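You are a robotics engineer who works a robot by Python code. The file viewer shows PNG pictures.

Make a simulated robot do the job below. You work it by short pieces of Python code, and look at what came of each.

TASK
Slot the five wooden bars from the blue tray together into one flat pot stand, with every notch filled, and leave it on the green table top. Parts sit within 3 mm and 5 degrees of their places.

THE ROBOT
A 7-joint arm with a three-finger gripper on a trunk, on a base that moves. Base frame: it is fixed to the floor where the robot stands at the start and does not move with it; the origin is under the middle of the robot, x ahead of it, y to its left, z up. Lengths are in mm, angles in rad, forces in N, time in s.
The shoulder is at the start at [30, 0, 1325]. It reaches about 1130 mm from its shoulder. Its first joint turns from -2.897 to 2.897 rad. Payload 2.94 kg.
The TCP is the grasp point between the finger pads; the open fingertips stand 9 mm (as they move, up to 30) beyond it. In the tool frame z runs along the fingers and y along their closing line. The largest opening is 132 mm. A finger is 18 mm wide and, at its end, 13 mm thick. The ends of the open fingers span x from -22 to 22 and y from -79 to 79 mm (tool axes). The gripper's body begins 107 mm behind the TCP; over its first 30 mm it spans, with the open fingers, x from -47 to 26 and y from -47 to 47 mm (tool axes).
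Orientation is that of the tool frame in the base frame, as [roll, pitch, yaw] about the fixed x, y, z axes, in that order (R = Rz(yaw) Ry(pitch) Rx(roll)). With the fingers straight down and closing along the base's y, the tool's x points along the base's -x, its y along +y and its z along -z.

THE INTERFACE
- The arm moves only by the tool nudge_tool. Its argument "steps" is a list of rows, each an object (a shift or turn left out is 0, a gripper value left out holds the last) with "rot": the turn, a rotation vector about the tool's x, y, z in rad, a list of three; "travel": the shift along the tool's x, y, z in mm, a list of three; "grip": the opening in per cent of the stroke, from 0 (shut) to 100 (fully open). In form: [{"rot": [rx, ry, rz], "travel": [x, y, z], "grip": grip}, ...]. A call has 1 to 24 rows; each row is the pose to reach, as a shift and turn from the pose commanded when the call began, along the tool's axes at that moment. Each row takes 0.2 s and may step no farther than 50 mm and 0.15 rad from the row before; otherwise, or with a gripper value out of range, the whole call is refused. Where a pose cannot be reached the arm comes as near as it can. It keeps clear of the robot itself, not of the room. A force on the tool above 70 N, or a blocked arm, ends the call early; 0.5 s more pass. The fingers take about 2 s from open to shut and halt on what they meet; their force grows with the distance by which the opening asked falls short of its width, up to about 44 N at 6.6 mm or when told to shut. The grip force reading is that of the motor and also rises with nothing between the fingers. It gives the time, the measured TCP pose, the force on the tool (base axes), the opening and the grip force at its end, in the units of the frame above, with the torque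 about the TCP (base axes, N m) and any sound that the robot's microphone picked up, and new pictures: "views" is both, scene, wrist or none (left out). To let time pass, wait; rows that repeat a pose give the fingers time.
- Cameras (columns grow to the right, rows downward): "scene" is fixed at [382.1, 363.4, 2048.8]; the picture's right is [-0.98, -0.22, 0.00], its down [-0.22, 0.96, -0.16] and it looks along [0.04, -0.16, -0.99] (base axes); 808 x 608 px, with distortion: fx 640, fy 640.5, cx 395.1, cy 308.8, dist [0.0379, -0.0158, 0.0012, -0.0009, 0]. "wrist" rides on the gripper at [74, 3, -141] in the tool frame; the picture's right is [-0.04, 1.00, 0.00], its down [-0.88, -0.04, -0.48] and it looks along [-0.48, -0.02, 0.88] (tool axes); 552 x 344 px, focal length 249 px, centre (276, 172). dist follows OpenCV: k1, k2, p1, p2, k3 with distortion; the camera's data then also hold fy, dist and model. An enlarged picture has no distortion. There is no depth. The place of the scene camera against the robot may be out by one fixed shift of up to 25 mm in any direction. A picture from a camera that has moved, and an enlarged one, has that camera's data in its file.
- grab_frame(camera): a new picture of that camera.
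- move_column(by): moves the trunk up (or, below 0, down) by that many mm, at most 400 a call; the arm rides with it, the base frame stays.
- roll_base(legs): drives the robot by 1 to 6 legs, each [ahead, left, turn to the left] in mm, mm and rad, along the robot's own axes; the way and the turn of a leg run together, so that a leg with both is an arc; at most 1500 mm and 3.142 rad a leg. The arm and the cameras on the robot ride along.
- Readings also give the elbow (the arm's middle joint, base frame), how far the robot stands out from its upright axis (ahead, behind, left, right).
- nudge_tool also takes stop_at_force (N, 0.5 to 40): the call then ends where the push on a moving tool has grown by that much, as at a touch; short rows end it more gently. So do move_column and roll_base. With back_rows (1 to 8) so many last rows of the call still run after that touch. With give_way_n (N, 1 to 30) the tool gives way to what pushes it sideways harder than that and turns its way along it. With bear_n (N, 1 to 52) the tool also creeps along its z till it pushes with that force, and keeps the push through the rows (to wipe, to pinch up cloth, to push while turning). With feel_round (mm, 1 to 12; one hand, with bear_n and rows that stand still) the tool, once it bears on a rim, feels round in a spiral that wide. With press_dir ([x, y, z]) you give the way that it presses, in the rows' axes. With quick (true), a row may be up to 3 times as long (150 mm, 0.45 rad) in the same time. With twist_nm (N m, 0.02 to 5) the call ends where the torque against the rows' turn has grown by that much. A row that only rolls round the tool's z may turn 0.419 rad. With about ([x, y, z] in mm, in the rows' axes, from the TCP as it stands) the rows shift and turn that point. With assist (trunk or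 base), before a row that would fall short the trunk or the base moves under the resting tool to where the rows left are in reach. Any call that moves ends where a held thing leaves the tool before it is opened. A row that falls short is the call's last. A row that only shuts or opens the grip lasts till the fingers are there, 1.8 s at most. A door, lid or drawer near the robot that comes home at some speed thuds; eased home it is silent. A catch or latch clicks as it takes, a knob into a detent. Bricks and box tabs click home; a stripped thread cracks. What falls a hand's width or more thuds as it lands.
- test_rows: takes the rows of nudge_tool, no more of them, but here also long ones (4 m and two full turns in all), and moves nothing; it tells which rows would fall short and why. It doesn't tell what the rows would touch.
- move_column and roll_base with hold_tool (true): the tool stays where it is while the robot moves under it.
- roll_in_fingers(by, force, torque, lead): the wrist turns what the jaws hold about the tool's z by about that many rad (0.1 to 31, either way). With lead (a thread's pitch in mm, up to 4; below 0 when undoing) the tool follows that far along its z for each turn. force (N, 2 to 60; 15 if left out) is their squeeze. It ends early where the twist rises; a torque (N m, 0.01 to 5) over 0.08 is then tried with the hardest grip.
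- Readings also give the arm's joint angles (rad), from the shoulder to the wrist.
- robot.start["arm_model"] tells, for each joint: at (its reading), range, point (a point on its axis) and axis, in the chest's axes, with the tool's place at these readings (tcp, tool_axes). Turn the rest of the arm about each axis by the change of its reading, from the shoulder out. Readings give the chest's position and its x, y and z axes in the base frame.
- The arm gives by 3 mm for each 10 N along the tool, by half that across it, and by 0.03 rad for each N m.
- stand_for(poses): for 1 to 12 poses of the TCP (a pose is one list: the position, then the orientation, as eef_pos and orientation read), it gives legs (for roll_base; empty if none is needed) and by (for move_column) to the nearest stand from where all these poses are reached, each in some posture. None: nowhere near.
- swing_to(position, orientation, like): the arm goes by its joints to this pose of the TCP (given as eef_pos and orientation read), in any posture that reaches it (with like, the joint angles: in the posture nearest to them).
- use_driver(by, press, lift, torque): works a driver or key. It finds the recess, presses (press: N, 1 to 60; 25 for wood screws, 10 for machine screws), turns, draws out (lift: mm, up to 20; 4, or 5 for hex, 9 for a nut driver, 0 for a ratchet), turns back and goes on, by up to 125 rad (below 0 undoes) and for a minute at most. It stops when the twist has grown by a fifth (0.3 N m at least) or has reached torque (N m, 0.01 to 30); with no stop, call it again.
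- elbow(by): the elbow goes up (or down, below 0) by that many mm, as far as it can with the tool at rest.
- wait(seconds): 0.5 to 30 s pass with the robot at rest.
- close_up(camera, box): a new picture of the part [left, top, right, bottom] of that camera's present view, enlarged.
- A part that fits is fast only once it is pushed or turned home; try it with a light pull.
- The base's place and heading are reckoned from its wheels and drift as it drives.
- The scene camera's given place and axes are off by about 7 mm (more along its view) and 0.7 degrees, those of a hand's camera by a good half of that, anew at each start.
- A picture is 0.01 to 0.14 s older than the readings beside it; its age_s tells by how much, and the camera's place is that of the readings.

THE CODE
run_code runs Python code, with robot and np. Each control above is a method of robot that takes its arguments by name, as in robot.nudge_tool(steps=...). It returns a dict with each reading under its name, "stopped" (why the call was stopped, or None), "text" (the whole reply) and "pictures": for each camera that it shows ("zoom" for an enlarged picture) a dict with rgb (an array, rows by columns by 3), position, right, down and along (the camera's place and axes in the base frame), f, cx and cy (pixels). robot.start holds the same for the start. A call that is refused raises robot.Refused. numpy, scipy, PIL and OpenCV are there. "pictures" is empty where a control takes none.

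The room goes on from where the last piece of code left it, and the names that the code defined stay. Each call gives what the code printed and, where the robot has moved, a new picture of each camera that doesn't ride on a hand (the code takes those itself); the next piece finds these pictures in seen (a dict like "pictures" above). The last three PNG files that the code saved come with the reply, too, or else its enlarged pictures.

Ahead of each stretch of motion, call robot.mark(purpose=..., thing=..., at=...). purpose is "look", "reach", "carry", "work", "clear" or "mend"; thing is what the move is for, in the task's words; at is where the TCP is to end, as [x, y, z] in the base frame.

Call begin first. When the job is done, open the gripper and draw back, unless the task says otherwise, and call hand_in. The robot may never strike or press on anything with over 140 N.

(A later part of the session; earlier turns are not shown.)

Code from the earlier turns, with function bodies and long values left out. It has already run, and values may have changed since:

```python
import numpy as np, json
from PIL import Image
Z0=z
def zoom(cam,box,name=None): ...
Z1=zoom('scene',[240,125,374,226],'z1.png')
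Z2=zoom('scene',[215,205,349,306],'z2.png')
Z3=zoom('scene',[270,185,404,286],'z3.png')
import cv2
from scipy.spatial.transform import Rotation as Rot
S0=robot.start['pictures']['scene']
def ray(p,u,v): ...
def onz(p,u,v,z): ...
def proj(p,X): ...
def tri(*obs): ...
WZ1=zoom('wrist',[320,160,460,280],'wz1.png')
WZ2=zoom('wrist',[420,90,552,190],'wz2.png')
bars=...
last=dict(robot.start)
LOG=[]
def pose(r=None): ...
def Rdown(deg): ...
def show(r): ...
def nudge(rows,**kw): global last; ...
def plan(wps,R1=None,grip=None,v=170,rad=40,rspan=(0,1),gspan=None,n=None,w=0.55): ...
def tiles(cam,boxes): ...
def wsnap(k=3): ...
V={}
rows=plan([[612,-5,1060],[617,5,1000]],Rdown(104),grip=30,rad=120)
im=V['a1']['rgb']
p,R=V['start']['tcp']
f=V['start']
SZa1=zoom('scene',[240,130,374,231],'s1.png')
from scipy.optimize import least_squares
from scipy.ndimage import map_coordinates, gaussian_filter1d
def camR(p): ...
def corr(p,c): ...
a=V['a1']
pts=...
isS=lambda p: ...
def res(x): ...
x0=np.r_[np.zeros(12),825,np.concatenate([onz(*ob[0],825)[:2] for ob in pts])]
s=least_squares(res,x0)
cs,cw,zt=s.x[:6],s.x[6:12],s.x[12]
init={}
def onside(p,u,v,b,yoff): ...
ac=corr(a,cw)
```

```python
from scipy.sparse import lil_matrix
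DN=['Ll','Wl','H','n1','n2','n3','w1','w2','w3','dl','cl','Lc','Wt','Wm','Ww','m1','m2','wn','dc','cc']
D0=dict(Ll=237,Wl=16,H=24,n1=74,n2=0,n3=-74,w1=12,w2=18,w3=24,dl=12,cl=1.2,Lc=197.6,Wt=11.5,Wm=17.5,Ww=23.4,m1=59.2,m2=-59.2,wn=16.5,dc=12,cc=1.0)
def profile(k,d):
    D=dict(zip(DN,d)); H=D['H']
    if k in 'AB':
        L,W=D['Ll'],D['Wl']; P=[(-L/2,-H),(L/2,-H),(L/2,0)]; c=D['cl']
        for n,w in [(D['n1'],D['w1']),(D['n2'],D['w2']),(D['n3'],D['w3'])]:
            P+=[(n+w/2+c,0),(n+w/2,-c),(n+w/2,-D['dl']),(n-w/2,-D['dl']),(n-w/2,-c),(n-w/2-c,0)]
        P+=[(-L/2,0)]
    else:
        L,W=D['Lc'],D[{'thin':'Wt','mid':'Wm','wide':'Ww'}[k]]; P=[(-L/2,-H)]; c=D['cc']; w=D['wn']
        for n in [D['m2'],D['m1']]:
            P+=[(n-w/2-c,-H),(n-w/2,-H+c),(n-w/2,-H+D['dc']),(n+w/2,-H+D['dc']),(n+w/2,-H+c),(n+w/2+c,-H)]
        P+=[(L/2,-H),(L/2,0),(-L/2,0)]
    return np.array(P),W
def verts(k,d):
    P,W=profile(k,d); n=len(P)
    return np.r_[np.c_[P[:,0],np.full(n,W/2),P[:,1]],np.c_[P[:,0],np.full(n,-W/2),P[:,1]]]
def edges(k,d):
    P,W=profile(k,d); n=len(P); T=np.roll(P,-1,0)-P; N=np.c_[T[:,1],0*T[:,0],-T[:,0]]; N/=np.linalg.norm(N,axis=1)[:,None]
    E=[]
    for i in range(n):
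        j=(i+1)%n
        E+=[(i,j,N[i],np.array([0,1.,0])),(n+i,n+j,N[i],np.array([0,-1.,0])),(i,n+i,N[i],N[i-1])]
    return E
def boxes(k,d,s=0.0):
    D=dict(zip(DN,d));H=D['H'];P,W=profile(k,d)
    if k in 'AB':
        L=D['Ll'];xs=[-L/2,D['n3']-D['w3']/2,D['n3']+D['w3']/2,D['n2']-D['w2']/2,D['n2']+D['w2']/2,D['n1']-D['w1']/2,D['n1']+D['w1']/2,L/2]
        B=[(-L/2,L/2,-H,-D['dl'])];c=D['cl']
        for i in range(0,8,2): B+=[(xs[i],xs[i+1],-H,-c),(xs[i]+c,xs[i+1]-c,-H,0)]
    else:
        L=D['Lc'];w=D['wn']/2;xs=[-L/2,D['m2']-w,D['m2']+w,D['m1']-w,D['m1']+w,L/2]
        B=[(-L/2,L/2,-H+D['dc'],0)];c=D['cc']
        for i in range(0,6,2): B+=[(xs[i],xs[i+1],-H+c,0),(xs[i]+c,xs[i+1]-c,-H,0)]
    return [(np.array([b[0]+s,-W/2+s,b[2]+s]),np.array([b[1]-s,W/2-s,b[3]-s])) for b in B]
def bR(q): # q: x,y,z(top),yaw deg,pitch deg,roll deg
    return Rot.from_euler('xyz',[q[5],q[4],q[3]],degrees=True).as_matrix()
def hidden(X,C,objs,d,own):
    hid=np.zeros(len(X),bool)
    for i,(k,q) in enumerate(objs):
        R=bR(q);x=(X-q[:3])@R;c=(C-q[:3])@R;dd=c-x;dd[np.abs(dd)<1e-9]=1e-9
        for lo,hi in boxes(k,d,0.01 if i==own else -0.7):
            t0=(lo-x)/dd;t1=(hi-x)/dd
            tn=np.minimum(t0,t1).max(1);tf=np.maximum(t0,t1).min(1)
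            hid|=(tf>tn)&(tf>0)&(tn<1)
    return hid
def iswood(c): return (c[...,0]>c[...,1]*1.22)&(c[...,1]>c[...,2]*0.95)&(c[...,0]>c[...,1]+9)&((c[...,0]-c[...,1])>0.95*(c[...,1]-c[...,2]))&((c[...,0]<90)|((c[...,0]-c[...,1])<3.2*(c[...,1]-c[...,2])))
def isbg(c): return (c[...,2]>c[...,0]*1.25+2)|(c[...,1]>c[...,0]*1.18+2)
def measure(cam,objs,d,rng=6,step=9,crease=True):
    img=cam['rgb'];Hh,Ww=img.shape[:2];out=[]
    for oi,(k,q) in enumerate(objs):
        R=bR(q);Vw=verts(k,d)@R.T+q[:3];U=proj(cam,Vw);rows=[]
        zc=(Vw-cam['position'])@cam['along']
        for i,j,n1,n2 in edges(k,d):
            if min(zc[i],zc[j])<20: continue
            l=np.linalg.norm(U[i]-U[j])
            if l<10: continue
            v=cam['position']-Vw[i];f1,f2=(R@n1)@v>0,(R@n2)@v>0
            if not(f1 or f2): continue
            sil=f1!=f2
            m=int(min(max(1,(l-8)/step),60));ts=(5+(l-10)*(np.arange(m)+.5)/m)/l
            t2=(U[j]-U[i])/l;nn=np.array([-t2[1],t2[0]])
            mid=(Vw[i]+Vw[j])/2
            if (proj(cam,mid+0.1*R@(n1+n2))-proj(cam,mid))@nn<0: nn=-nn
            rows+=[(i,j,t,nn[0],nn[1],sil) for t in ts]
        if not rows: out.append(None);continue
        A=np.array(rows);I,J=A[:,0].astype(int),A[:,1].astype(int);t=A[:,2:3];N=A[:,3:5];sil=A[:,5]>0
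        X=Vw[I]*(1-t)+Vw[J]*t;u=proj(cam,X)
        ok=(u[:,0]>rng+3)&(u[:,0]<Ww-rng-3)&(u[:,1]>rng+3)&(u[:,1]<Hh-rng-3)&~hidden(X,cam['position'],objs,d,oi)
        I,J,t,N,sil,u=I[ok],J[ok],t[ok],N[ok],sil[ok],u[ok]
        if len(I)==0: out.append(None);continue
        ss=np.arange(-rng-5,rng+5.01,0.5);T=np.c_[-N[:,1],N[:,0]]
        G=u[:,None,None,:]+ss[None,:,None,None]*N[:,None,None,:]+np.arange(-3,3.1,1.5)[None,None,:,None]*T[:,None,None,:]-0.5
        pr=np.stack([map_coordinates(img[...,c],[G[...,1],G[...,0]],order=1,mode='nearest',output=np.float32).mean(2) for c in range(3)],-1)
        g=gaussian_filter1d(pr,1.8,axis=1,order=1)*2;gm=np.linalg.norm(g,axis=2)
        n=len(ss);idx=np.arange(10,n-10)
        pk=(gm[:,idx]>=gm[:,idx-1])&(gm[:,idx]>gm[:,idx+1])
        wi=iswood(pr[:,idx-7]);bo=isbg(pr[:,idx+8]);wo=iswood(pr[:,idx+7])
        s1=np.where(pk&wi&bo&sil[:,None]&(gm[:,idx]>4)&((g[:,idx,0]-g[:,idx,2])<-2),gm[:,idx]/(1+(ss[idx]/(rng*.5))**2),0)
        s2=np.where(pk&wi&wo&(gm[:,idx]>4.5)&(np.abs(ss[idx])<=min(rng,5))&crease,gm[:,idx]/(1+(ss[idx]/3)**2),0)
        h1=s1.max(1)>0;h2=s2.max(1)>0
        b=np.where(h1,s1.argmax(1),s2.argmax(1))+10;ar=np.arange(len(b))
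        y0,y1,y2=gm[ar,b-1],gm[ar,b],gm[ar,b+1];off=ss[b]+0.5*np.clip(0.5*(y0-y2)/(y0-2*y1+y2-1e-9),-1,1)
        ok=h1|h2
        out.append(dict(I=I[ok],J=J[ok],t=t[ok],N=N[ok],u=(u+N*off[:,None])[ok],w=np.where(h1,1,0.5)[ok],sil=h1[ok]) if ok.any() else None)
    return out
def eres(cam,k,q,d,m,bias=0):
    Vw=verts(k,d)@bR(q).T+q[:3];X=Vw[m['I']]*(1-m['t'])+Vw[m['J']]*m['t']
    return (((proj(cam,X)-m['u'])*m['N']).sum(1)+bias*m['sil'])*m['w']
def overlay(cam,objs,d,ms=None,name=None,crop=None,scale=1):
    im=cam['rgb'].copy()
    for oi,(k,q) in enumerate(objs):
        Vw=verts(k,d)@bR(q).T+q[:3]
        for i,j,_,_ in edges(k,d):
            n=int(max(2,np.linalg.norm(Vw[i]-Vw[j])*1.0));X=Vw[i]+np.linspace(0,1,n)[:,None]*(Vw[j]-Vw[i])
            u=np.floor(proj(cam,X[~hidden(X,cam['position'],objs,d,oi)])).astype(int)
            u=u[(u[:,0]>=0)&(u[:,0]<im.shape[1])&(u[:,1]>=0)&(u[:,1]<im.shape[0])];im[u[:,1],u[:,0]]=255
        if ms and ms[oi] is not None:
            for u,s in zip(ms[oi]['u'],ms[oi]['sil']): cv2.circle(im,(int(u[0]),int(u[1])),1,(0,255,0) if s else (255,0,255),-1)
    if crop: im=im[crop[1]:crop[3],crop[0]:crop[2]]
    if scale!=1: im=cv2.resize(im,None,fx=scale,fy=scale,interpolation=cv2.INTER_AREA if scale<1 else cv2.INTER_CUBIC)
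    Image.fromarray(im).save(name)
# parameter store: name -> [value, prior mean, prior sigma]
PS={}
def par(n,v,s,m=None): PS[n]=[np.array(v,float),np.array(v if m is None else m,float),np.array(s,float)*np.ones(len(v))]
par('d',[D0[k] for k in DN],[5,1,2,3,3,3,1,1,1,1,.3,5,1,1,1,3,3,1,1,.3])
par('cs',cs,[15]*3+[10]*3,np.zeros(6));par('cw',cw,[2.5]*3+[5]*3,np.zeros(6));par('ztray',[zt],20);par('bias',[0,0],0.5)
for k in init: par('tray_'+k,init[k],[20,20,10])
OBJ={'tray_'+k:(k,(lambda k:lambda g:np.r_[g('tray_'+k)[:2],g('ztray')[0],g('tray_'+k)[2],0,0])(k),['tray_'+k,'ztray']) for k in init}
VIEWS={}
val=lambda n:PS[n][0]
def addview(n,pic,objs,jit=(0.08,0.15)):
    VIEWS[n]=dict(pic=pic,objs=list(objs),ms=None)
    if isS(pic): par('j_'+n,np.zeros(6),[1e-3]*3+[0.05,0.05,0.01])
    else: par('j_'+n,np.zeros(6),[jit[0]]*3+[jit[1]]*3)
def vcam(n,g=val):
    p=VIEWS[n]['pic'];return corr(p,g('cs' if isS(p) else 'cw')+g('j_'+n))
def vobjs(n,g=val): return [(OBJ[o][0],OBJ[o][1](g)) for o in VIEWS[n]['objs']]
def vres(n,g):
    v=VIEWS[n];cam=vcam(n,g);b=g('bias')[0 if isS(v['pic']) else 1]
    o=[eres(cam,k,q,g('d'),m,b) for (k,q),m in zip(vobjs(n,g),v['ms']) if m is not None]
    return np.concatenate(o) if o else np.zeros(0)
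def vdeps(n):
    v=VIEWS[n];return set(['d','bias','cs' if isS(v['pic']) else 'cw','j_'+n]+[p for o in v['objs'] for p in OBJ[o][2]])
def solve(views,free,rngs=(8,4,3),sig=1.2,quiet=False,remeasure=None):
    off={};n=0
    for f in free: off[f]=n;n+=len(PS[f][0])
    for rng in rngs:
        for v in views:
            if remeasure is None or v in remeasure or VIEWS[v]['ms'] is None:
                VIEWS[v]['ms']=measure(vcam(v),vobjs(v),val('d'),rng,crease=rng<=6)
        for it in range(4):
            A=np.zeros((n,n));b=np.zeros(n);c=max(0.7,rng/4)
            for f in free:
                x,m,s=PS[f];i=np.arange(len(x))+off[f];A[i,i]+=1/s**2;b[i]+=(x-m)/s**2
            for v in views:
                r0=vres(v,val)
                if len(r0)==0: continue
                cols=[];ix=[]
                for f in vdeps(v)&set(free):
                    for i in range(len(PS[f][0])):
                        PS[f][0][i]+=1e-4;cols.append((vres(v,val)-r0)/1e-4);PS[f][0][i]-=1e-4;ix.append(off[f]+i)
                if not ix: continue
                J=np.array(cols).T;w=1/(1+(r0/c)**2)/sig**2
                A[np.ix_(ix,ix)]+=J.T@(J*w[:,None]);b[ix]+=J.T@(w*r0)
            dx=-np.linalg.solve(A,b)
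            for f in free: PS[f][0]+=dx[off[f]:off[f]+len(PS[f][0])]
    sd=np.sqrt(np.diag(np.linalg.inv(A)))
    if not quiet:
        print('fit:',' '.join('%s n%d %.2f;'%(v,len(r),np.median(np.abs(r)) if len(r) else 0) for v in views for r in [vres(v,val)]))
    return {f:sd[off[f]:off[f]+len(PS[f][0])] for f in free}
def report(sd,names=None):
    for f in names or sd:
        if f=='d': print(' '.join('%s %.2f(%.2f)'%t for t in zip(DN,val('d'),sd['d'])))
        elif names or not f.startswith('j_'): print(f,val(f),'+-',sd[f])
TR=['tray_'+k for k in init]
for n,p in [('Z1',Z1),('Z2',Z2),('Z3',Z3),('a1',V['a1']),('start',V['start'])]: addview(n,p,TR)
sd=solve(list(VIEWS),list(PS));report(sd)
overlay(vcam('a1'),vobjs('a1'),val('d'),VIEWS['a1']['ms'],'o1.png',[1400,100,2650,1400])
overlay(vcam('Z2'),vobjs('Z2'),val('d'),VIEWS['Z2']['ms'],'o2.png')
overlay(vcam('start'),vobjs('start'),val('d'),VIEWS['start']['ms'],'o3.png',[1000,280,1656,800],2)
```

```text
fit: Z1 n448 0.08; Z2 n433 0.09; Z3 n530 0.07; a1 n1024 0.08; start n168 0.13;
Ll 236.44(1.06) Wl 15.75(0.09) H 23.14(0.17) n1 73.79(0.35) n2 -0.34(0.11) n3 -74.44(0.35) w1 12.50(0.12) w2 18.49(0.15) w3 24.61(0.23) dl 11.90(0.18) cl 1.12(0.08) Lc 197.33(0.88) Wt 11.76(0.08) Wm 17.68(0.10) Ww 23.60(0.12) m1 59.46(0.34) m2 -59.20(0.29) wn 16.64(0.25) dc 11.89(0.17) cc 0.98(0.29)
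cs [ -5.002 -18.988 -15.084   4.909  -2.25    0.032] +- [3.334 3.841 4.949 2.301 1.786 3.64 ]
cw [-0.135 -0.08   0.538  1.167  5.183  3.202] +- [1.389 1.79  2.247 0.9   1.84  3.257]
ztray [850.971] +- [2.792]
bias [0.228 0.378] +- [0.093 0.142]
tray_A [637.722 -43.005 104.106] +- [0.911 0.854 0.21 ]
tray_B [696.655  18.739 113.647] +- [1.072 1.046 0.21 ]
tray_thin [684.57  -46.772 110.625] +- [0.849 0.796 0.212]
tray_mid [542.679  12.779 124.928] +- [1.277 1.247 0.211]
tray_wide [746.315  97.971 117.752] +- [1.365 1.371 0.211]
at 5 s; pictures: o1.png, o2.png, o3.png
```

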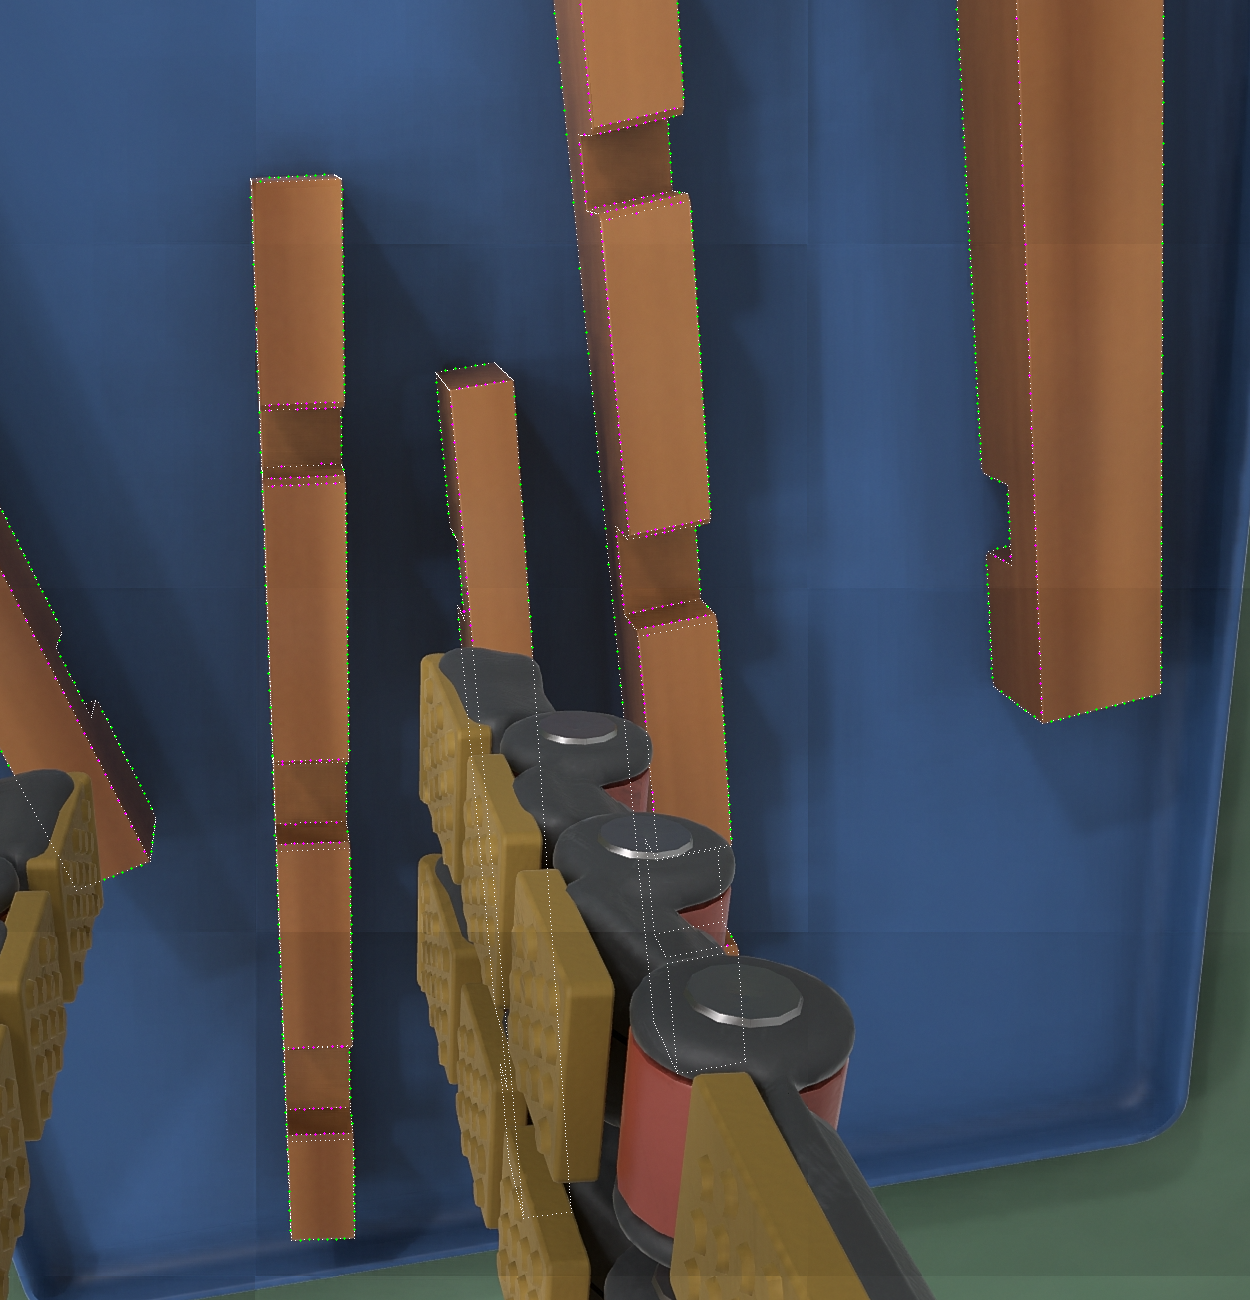

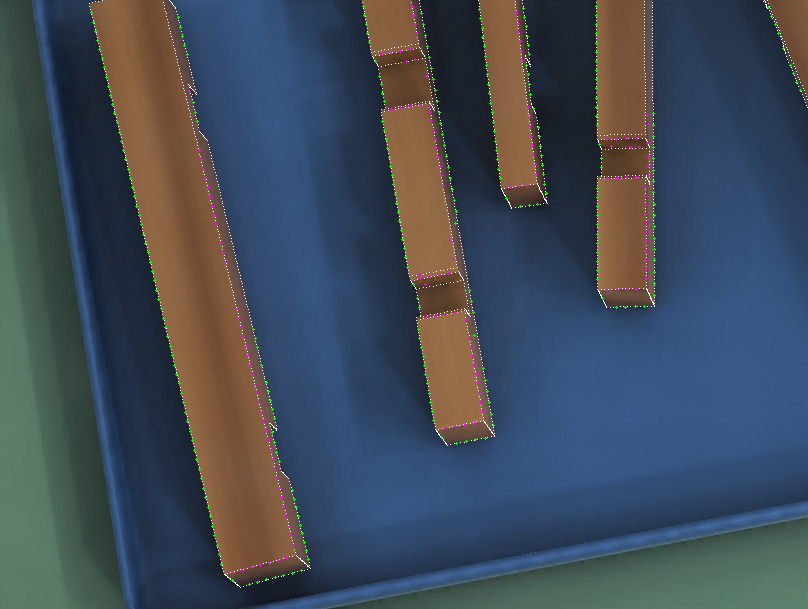

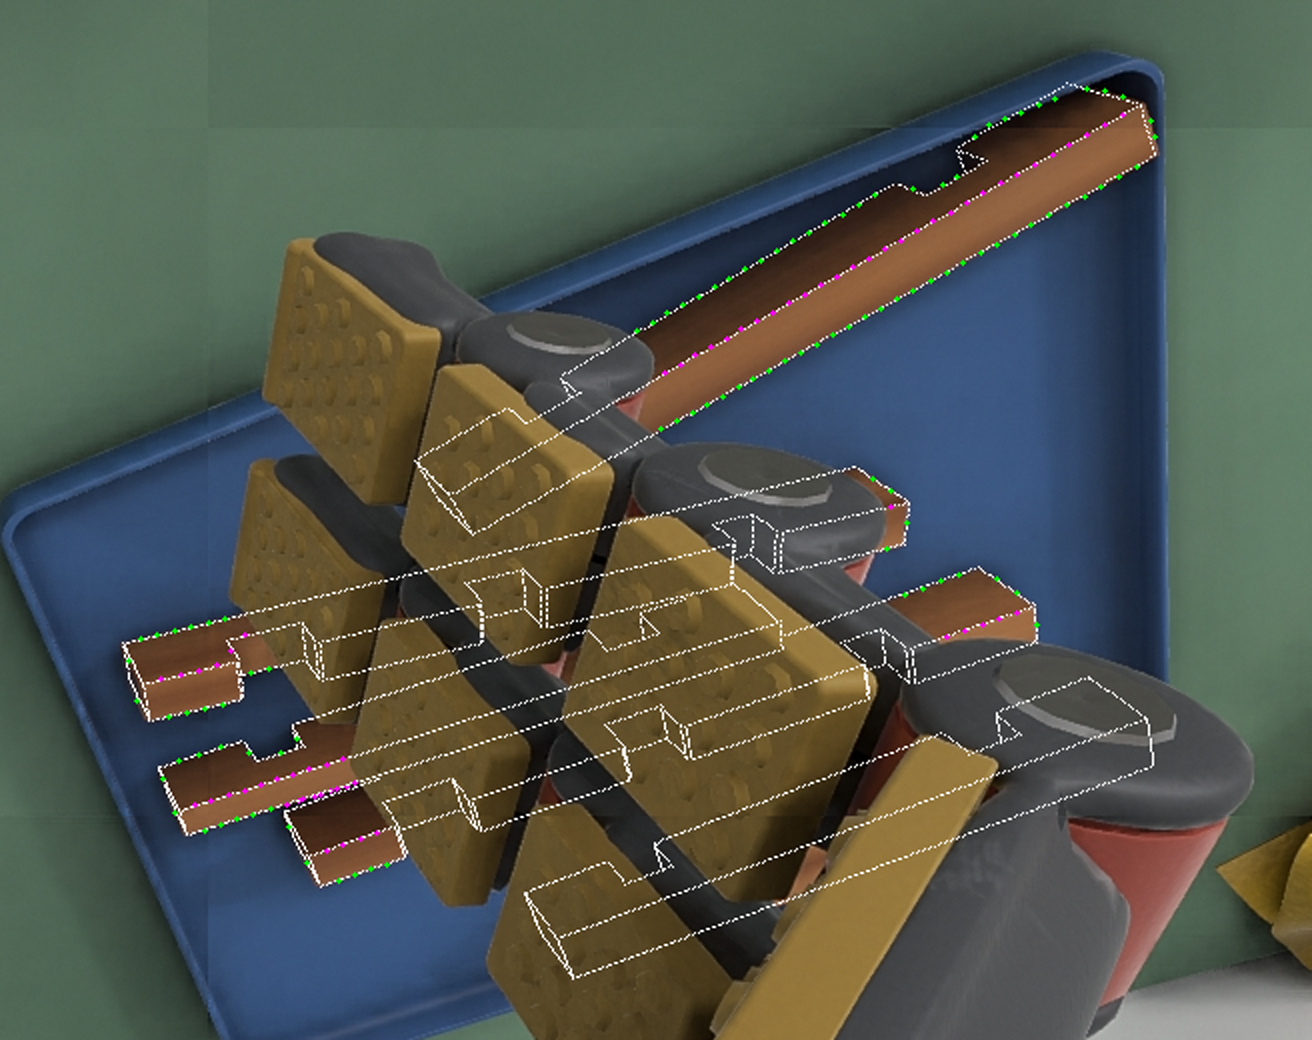

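```python
MOUNT=[]
def addmount(f):
    p,R=f['tcp'];MOUNT.append((R.T@(f['position']-p),R.T@camR(f)))
def mount(): return np.mean([m[0] for m in MOUNT],0),Rot.from_matrix([m[1] for m in MOUNT]).mean().as_matrix()
addmount(V['start']);addmount(V['a1'])
def toolpose(f):
    t,M=mount();R=camR(f)@M.T;return f['position']-R@t,R
def toolcam(n):
    c=vcam(n);p,R=toolpose(VIEWS[n]['pic']);c=dict(c)
    c['position']=R.T@(c['position']-p)
    for k in ['right','down','along']: c[k]=R.T@c[k]
    return c
tc=toolcam('a1');print(tc['position'])
def onx(c,u,v,x,ax=0):
    o,d=ray(c,u,v);return o+d*(x-o[ax])/d[ax]
for u,v,x in [(1821,753,22),(1820,900,4),(1818,957,-4),(1818,1078,-22),(1489,873,9),(1503,1005,-9)]: print(onx(tc,u,v,x))
p,R=toolpose(V['a1'])
X,e=tri((vcam('a1'),1489,873),(corr(SZa1,val('cs')),522,436));print(R.T@(X-p),e)
Image.fromarray(V['a1']['rgb'][700:1300,1250:2150]).save('c1.png')
Image.fromarray(SZa1['rgb'][280:460,470:610]).resize((700,900),Image.BICUBIC).save('c2.png')
```

```text
[  74.951    3.123 -140.197]
[22.    20.269 22.284]
[ 4.    20.338 22.401]
[-4.    20.286 23.527]
[-22.     20.614  25.22 ]
[  9.    -18.46   22.834]
[ -9.    -18.556  23.913]
[  7.426 -18.832  26.011] [0.2749610668176281, 0.2749610668176911]
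at 5 s; pictures: c1.png, c2.png
```

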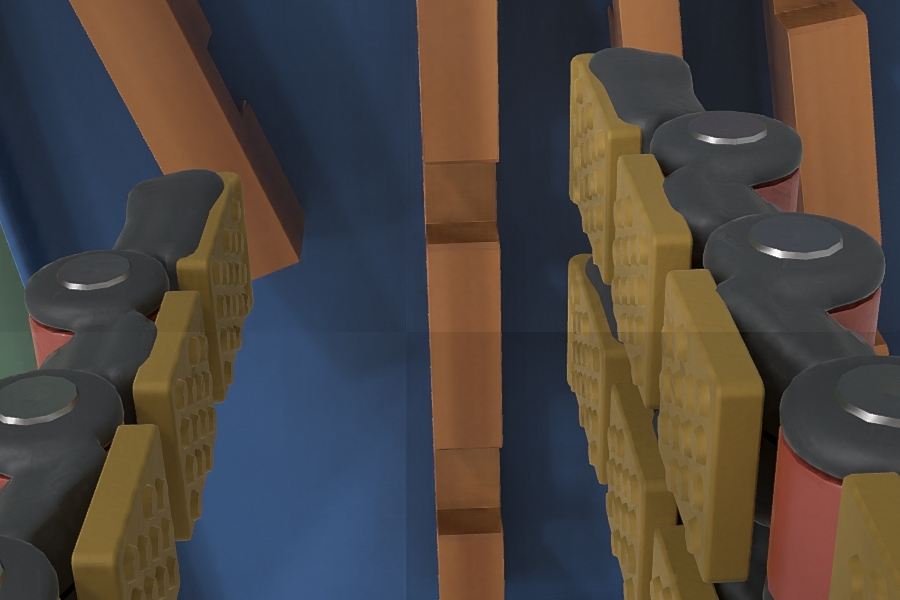

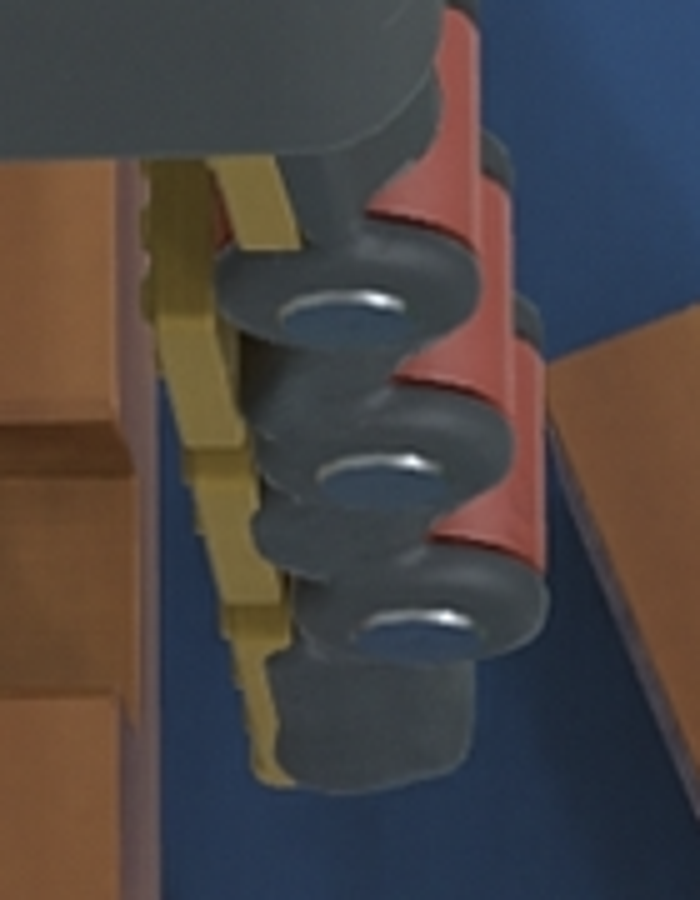

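```python
CUR=[V['a1']]
rawpose=pose
def pose(r=None):
    return rawpose(r) if r is not None else toolpose(CUR[0])
def sync():
    f=robot.grab_frame(camera='wrist')['pictures']['wrist'];f['tcp']=rawpose(last);addmount(f);CUR[0]=f
    p,R=pose();print('  cam-based',p,'yaw %.2f'%np.degrees(np.arctan2(R[1,0],R[0,0])),'zax*1e3',R[:,2]*1e3)
def nudge(rows,**kw):
    global last
    r=robot.nudge_tool(steps=rows,**kw); last=r; LOG.append(r); show(r); sync(); return r
def ex(deg): return np.array([np.cos(np.radians(deg)),np.sin(np.radians(deg)),0])
def gpt(k,off,dz):
    b=val('tray_'+k);return np.r_[b[:2],val('ztray')[0]+dz]+ex(b[2])*off
def look(n,objs,free=None,**kw):
    V[n]=wsnap(6);V[n].pop('tiles');addview(n,V[n],objs)
g=gpt('A',32,45)
robot.mark(purpose='reach',thing='first long wooden bar in the blue tray',at=gpt('A',32,11).tolist())
print(g)
nudge(plan([g],Rdown(val('tray_A')[2]),grip=20,v=140))
look('a2',TR)
sd=solve(list(VIEWS),list(PS),rngs=(14,6,3));report(sd,['d','cs','cw','ztray','bias','tray_A','j_a1','j_a2','j_start'])
overlay(vcam('a2'),vobjs('a2'),val('d'),VIEWS['a2']['ms'],'o1.png',[900,0,2700,1700],0.6)
print([m[0] for m in MOUNT])
```

```text
[629.924 -11.97  895.971]
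t 6.4 pos [629.7 -11.1 896.9] yaw 103.76 zax [-0.001  0.001 -1.   ] F [-0.8, -1.0, 0.2] M [0.0, -0.02, -0.02] w 26.7 gf 0.1 stop None
["joints allow a turn about the tool's z of: [1.571, -4.189]"]
  cam-based [630.272 -12.594 895.746] yaw 103.76 zax*1e3 [  -0.884    1.29  -999.999]
fit: Z1 n447 0.09; Z2 n433 0.10; Z3 n532 0.08; a1 n1022 0.10; start n165 0.16; a2 n1342 0.14;
Ll 241.79(0.29) Wl 16.11(0.03) H 23.77(0.06) n1 75.46(0.11) n2 -0.44(0.07) n3 -76.37(0.11) w1 12.69(0.05) w2 18.83(0.07) w3 24.95(0.11) dl 12.18(0.07) cl 1.21(0.04) Lc 201.80(0.25) Wt 12.05(0.04) Wm 18.03(0.04) Ww 24.12(0.05) m1 60.70(0.15) m2 -60.55(0.11) wn 16.96(0.13) dc 12.12(0.07) cc 0.99(0.22)
cs [  2.06   -6.952 -36.234   7.158  -2.936  -4.285] +- [2.776 2.86  2.725 2.036 1.526 3.13 ]
cw [-2.855 -6.553 -1.935 -0.479  6.918 -0.608] +- [1.141 1.223 2.165 0.531 1.451 2.803]
ztray [843.594] +- [2.457]
bias [0.219 0.367] +- [0.063 0.089]
tray_A [635.341 -40.009 104.361] +- [0.757 0.401 0.179]
j_a1 [ 0.145  0.06   0.071 -0.077  0.227  0.039] +- [0.069 0.068 0.077 0.139 0.137 0.127]
j_a2 [-0.142 -0.068 -0.065  0.094 -0.217 -0.008] +- [0.069 0.069 0.078 0.14  0.137 0.126]
j_start [-0.006  0.001 -0.008 -0.018 -0.004 -0.032] +- [0.08  0.08  0.079 0.149 0.149 0.148]
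[array([  75.025,    2.994, -141.071]), array([  75.238,    3.539, -140.342]), array([  72.651,    3.573, -139.03 ])]
at 6 s; pictures: scene, o1.png
```

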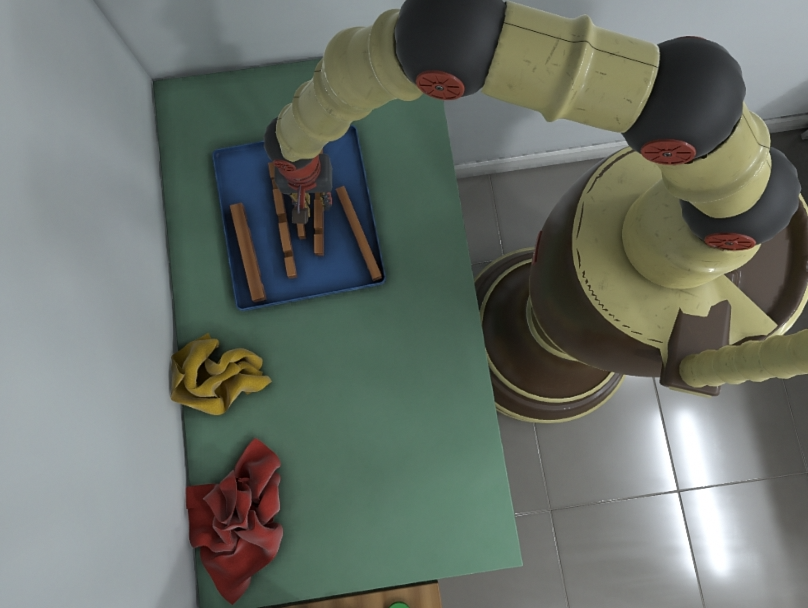

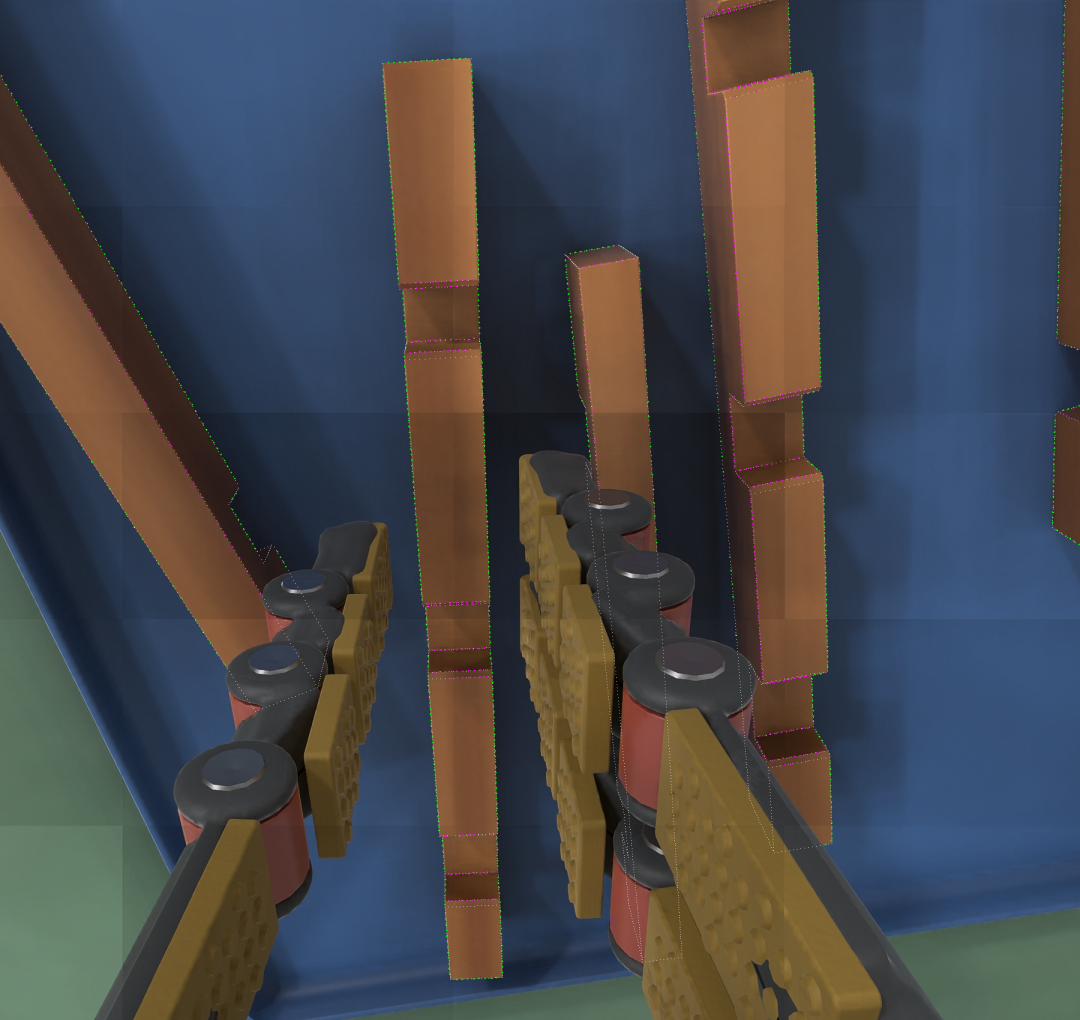

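```python
for n in ['a1','a2','start']: PS['j_'+n][2]=np.array([.6]*3+[1.5]*3)
par('ff',[0,0],[5,5])
def vcam(n,g=val):
    p=VIEWS[n]['pic'];c=corr(p,g('cs' if isS(p) else 'cw')+g('j_'+n));c['f']=c['f']*(1+1e-3*g('ff')[0 if isS(p) else 1]);return c
def vdeps(n):
    v=VIEWS[n];return set(['d','ff','bias','cs' if isS(v['pic']) else 'cw','j_'+n]+[p for o in v['objs'] for p in OBJ[o][2]])
sd=solve(list(VIEWS),list(PS),rngs=(4,3));report(sd,['d','ff','cs','cw','ztray','bias','tray_A','j_a1','j_a2','j_start'])
tc=toolcam('a1');print(tc['position'])
for u,v,x in [(1821,753,22),(1820,900,4),(1818,957,-4),(1818,1078,-22),(1489,873,9),(1503,1005,-9)]: print(onx(tc,u,v,x))
def intool(n,o):
    p,R=toolpose(VIEWS[n]['pic']);c=corr(VIEWS[n]['pic'],val('cw'));c2=vcam(n)
    R1=np.stack([c[k] for k in ['right','down','along']],1);R2=np.stack([c2[k] for k in ['right','down','along']],1)
    q=OBJ[o][1](val);X=R1@R2.T@(q[:3]-c2['position'])+c['position'];B=R1@R2.T@bR(q)
    return R.T@(X-p),Rot.from_matrix(R.T@B@np.diag([1,-1,-1])).as_rotvec()*1e3
print(intool('a2','tray_A'))
```

```text
fit: Z1 n452 0.08; Z2 n430 0.09; Z3 n531 0.08; a1 n1025 0.08; start n164 0.14; a2 n1342 0.13;
Ll 238.23(0.94) Wl 15.88(0.07) H 23.50(0.11) n1 74.29(0.30) n2 -0.53(0.08) n3 -75.32(0.30) w1 12.52(0.07) w2 18.56(0.10) w3 24.57(0.14) dl 12.03(0.08) cl 1.20(0.04) Lc 198.92(0.78) Wt 11.89(0.06) Wm 17.78(0.08) Ww 23.78(0.10) m1 59.89(0.27) m2 -59.73(0.24) wn 16.71(0.14) dc 11.98(0.08) cc 0.97(0.22)
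ff [-3.089  2.768] +- [4.546 1.923]
cs [ -5.63  -15.965 -17.975   5.121  -0.747  -0.129] +- [3.265 3.525 6.966 2.278 1.686 3.773]
cw [-0.514 -2.057 -0.498  0.229  4.325  2.574] +- [1.501 1.784 2.258 1.243 1.969 3.337]
ztray [847.397] +- [2.701]
bias [0.211 0.338] +- [0.065 0.093]
tray_A [637.605 -42.568 104.11 ] +- [1.229 1.178 0.218]
j_a1 [ 0.202 -0.077  0.703  0.18   0.984  0.552] +- [0.432 0.43  0.43  1.046 1.033 0.934]
j_a2 [-0.157  0.042 -0.796 -0.387 -0.189  0.419] +- [0.433 0.448 0.481 1.    1.018 0.926]
j_start [-0.074 -0.084  0.064  0.228 -0.406 -0.739] +- [0.593 0.578 0.558 1.264 1.35  1.075]
[  76.095    3.132 -138.952]
[22.    20.552 26.468]
[ 4.    20.552 25.925]
[-4.    20.477 26.866]
[-22.     20.774  28.249]
[  9.    -18.715  26.503]
[ -9.    -18.75   27.146]
(array([-31.206,   0.211,  49.065]), array([-0.532, -1.077, -6.651]))
at 6 s; pictures: none, as the robot has not moved
```

```python
def rel(tr,rot=(0,0,0),n=4,grip=None):
    rows=[]
    for k in range(1,n+1):
        t=k/n;s=t*t*(3-2*t);row={'travel':(np.array(tr,float)*s).tolist(),'rot':(np.array(rot,float)*s).tolist()}
        if grip is not None: row['grip']=grip
        rows.append(row)
    return rows
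rows=rel([0.3,-0.8,38],[0,0,-0.005],5)
rows.append(dict(rows[-1],grip=6))
rows.append(dict(rows[-1]))
nudge(rows)
def freeobj(name,k,q,s=(5,5,5,3,3,3)):
    par(name,q,s);OBJ[name]=(k,lambda g:g(name),[name])
freeobj('A_g','A',OBJ['tray_A'][1](val))
TR.remove('tray_A')
def look(n,objs):
    V[n]=wsnap(6);V[n].pop('tiles');addview(n,V[n],objs,jit=(.6,1.5))
look('a3',TR+['A_g'])
PS['j_a3'][0][:]=val('j_a2')
sd=solve(['a3'],['j_a3','A_g'],rngs=(20,10,4))
sd=solve(list(VIEWS),list(PS),rngs=(3,));report(sd,['d','ff','cs','cw','ztray','bias','tray_A','A_g','j_a1','j_a2','j_a3','j_start'])
print(intool('a3','A_g'))
overlay(vcam('a3'),vobjs('a3'),val('d'),VIEWS['a3']['ms'],'o1.png',[900,0,2700,1900],0.6)
```

```text
t 9.0 pos [631.9 -11.5 857.9] yaw 104.34 zax [ 0.001 -0.001 -1.   ] F [0.6, -0.3, -0.6] M [0.01, -0.02, 0.04] w 15.8 gf 34.5 stop None
['mean force: [0.09, 0.0, -0.13]', "joints allow a turn about the tool's z of: [1.571, -4.189]"]
  cam-based [632.036 -11.647 858.893] yaw 104.18 zax*1e3 [   2.948   -2.43  -999.993]
fit: a3 n1447 0.21;
fit: Z1 n451 0.09; Z2 n430 0.09; Z3 n529 0.09; a1 n1024 0.08; start n166 0.17; a2 n1342 0.13; a3 n1451 0.17;
Ll 237.63(0.79) Wl 15.82(0.06) H 23.52(0.08) n1 74.12(0.25) n2 -0.55(0.07) n3 -75.21(0.25) w1 12.49(0.06) w2 18.51(0.07) w3 24.49(0.11) dl 12.02(0.06) cl 1.21(0.03) Lc 198.44(0.66) Wt 11.87(0.05) Wm 17.71(0.07) Ww 23.72(0.08) m1 59.79(0.23) m2 -59.60(0.20) wn 16.67(0.10) dc 11.99(0.06) cc 1.00(0.14)
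ff [-2.626  4.769] +- [4.532 1.533]
cs [ -6.57  -16.577 -15.672   5.571  -0.358   0.123] +- [3.146 3.294 6.698 2.172 1.614 3.685]
cw [-0.714 -1.631 -0.252  0.356  4.396  1.934] +- [1.447 1.537 2.056 1.04  1.885 3.264]
ztray [847.64] +- [2.307]
bias [0.229 0.38 ] +- [0.058 0.074]
tray_A [637.767 -43.18  104.098] +- [1.166 1.057 0.213]
A_g [639.698 -42.621 847.818 104.229  -0.076   0.04 ] +- [1.166 1.056 2.307 0.213 0.045 0.119]
j_a1 [ 0.478 -0.057  0.72  -0.494  0.866  1.379] +- [0.366 0.375 0.402 0.931 0.885 0.803]
j_a2 [ 0.097  0.18  -0.814 -1.165 -0.303  1.262] +- [0.351 0.354 0.356 0.852 0.849 0.79 ]
j_a3 [-0.579 -0.198  0.117  1.504 -0.082 -2.183] +- [0.352 0.372 0.402 0.857 0.85  0.791]
j_start [-0.037 -0.019 -0.036  0.187 -0.085 -0.284] +- [0.59  0.575 0.555 1.233 1.332 1.024]
(array([-32.245,   0.344,  10.812]), array([1.911, 2.855, 1.021]))
at 9 s; pictures: scene, o1.png
```

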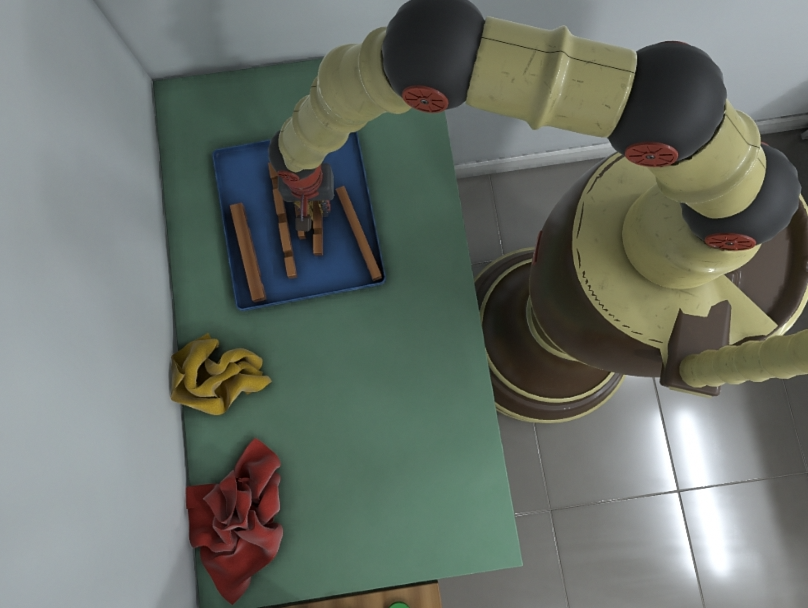

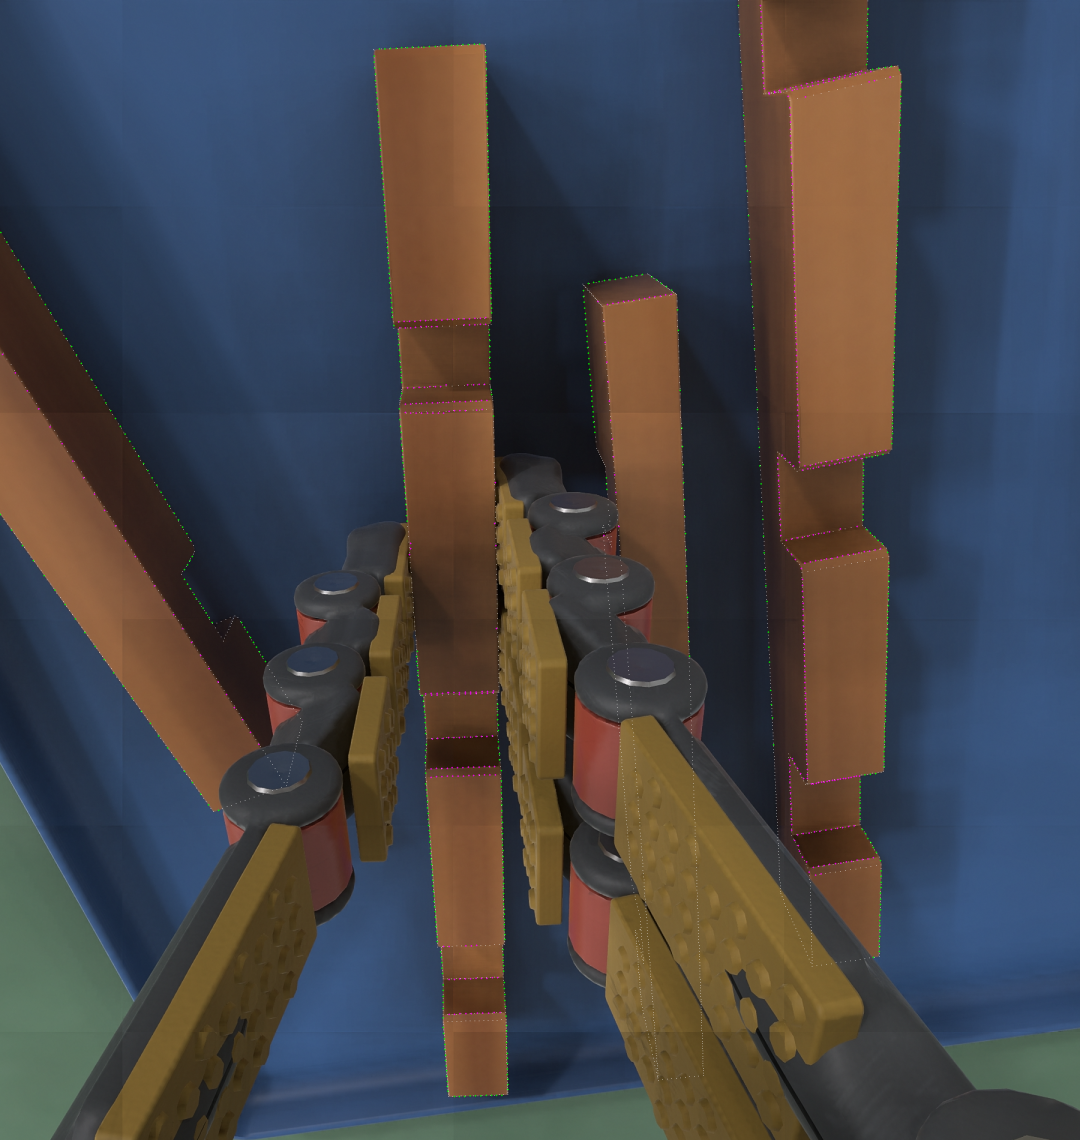

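```python
def vtool(n):
    p,R=toolpose(VIEWS[n]['pic']);c=corr(VIEWS[n]['pic'],val('cw'));c2=vcam(n)
    R1=np.stack([c[k] for k in ['right','down','along']],1);R2=np.stack([c2[k] for k in ['right','down','along']],1)
    return R2@R1.T@(p-c['position'])+c2['position'],R2@R1.T@R
def pp(t,lab=''):
    p,R=t;print(lab,p,'yaw %.2f'%(np.degrees(np.arctan2(R[1,0],R[0,0]))%360),'tilt',R[:2,2]*1e3)
for n in ['start','a1','a2','a3']: pp(vtool(n),n)
for r in LOG: print(r['joint angles'],r['chest position'],r['chest axes'][2])
CMD=[]
def nudge(rows,**kw):
    global last
    r=robot.nudge_tool(steps=rows,**kw); last=r; LOG.append(r); CMD.append(rows[-1]); show(r); sync(); return r
sc=dict(corr(S0,val('cs')),dist=S0['dist'],fy=S0['fy'])
for uv in [(435,44),(522,566),(272,380),(283,470),(385,284),(237,309)]: print(uv,onz(sc,*uv,822))
C0=np.array([440,280,0.]);TH=201
cA=C0+59.7*ex(TH-90);tA=cA+32.2*ex(TH)
p,R=pose()
rows=plan([[p[0],p[1],945],[tA[0],tA[1],945],[tA[0],tA[1],868]],Rdown(TH),rad=45,rspan=(0.09,0.93),w=0.7)
print(len(rows),robot.test_rows(steps=rows)['text'],max(np.linalg.norm(np.diff([r['rot'] for r in rows],axis=0),axis=1)))
robot.mark(purpose='carry',thing='first long wooden bar',at=[tA[0],tA[1],856])
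nudge(rows)
def heldq(it):
    p,R=pose();X=p+R@it[0];B=R@Rot.from_rotvec(it[1]*1e-3).as_matrix()@np.diag([1,-1,-1]);e=Rot.from_matrix(B).as_euler('xyz',degrees=True)
    return np.r_[X,e[2]%360,e[1],e[0]]
freeobj('A_h','A',heldq(intool('a3','A_g')))
look('a4',['A_h'])
sd=solve(['a4'],['A_h'],rngs=(12,6,3));report(sd);print(intool('a4','A_h'))
overlay(vcam('a4'),vobjs('a4'),val('d'),VIEWS['a4']['ms'],'o1.png',None,0.35)
```

```text
start [ 431.76  -313.1   1109.252] yaw 179.99 tilt [-3.162  2.381]
a1 [ 614.313    5.562 1001.627] yaw 104.22 tilt [ 2.184 -1.094]
a2 [630.262 -12.47  896.305] yaw 103.74 tilt [-1.032  0.758]
a3 [631.391 -11.446 858.58 ] yaw 104.29 tilt [ 1.553 -1.189]
[-0.007, 0.496, 0.536, 1.543, -0.002, 0.559, 1.332] [7.7, 1.6, 1322.9] [0.0053, 0.0009, 1.0]
[0.023, 0.707, 0.569, 1.401, 0.0, 0.459, 1.307] [9.3, 0.8, 1323.2] [0.0061, 0.0007, 1.0]
[0.019, 0.78, 0.579, 1.353, -0.003, 0.421, 1.304] [9.1, 0.9, 1323.2] [0.006, 0.0008, 1.0]
(435, 44) [ 479.806 -428.449  822.   ]
(522, 566) [106.853 559.144 822.   ]
(272, 380) [640.099 331.553 822.   ]
(283, 470) [577.325 490.091 822.   ]
(385, 284) [468.929  99.27  822.   ]
(237, 309) [742.008 211.82  822.   ]
24 every row is in reach 0.12544162799383213
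t 14.2 pos [386.8 322.2 868.8] yaw -159.22 zax [ 0.001 -0.001 -1.   ] F [-0.3, 0.3, 0.2] M [0.05, 0.0, 0.02] w 15.8 gf 34.3 stop None
["joints allow a turn about the tool's z of: [2.618, -3.316]"]
  cam-based [387.037 323.047 868.886] yaw -159.20 zax*1e3 [   -0.47     -0.712 -1000.   ]
fit: a4 n403 0.16;
A_h [418.086 335.411 854.458 200.644  -4.755   0.191] +- [0.019 0.016 0.05  0.009 0.027 0.132]
(array([-33.426,   0.541,  14.404]), array([ 2.717, 82.301,  2.503]))
at 14 s; pictures: scene, o1.png
```

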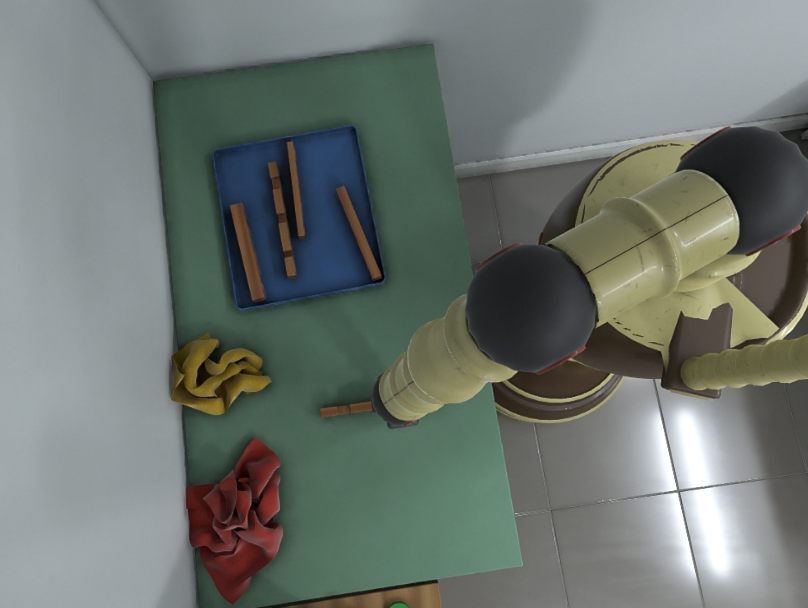

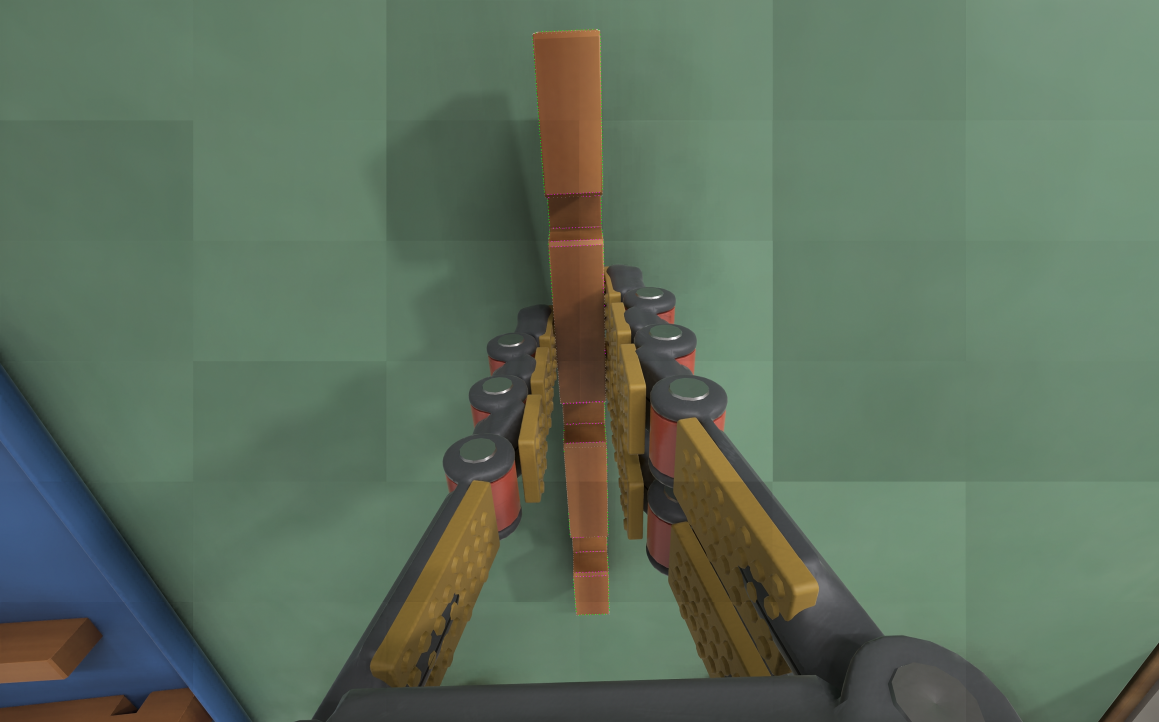

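```python
rows=[{'travel':[0,0,z]} for z in [3,6,8.5,10.5,12,13,14,15,16,17,18]]
nudge(rows,stop_at_force=3)
q=val('A_h').copy();q[4]=0;q[2]=pose()[0][2]-11
freeobj('A_p','A',q)
look('a5',['A_p'])
sd=solve(['a5'],['A_p'],rngs=(20,12,6,3));report(sd);print(intool('a5','A_p'))
overlay(vcam('a5'),vobjs('a5'),val('d'),VIEWS['a5']['ms'],'o1.png',None,0.35)
```

```text
t 16.4 pos [387.4 324.5 854.6] yaw -158.77 zax [ 0.004  0.001 -1.   ] F [-0.1, -0.1, 0.4] M [-0.02, 0.0, 0.0] w 15.8 gf 33.8 stop stopped in row 8: the force on the tool changed by as much as was asked; the commanded pose now lies on the row's line, as far along as the tool got
["joints allow a turn about the tool's z of: [2.618, -3.316]", "stopped in row 8: the force on the tool changed by as much as was asked; the commanded pose now lies on the row's line, as far along as the tool got"]
  cam-based [387.566 323.94  855.655] yaw -158.86 zax*1e3 [   3.787    2.426 -999.99 ]
fit: a5 n276 0.12;
A_p [417.723 336.081 844.257 200.996  -0.045   0.286] +- [0.021 0.02  0.06  0.011 0.036 0.294]
(array([-32.456,   0.439,  11.542]), array([5.887, 5.19 , 2.484]))
at 16 s; pictures: scene, o1.png
```

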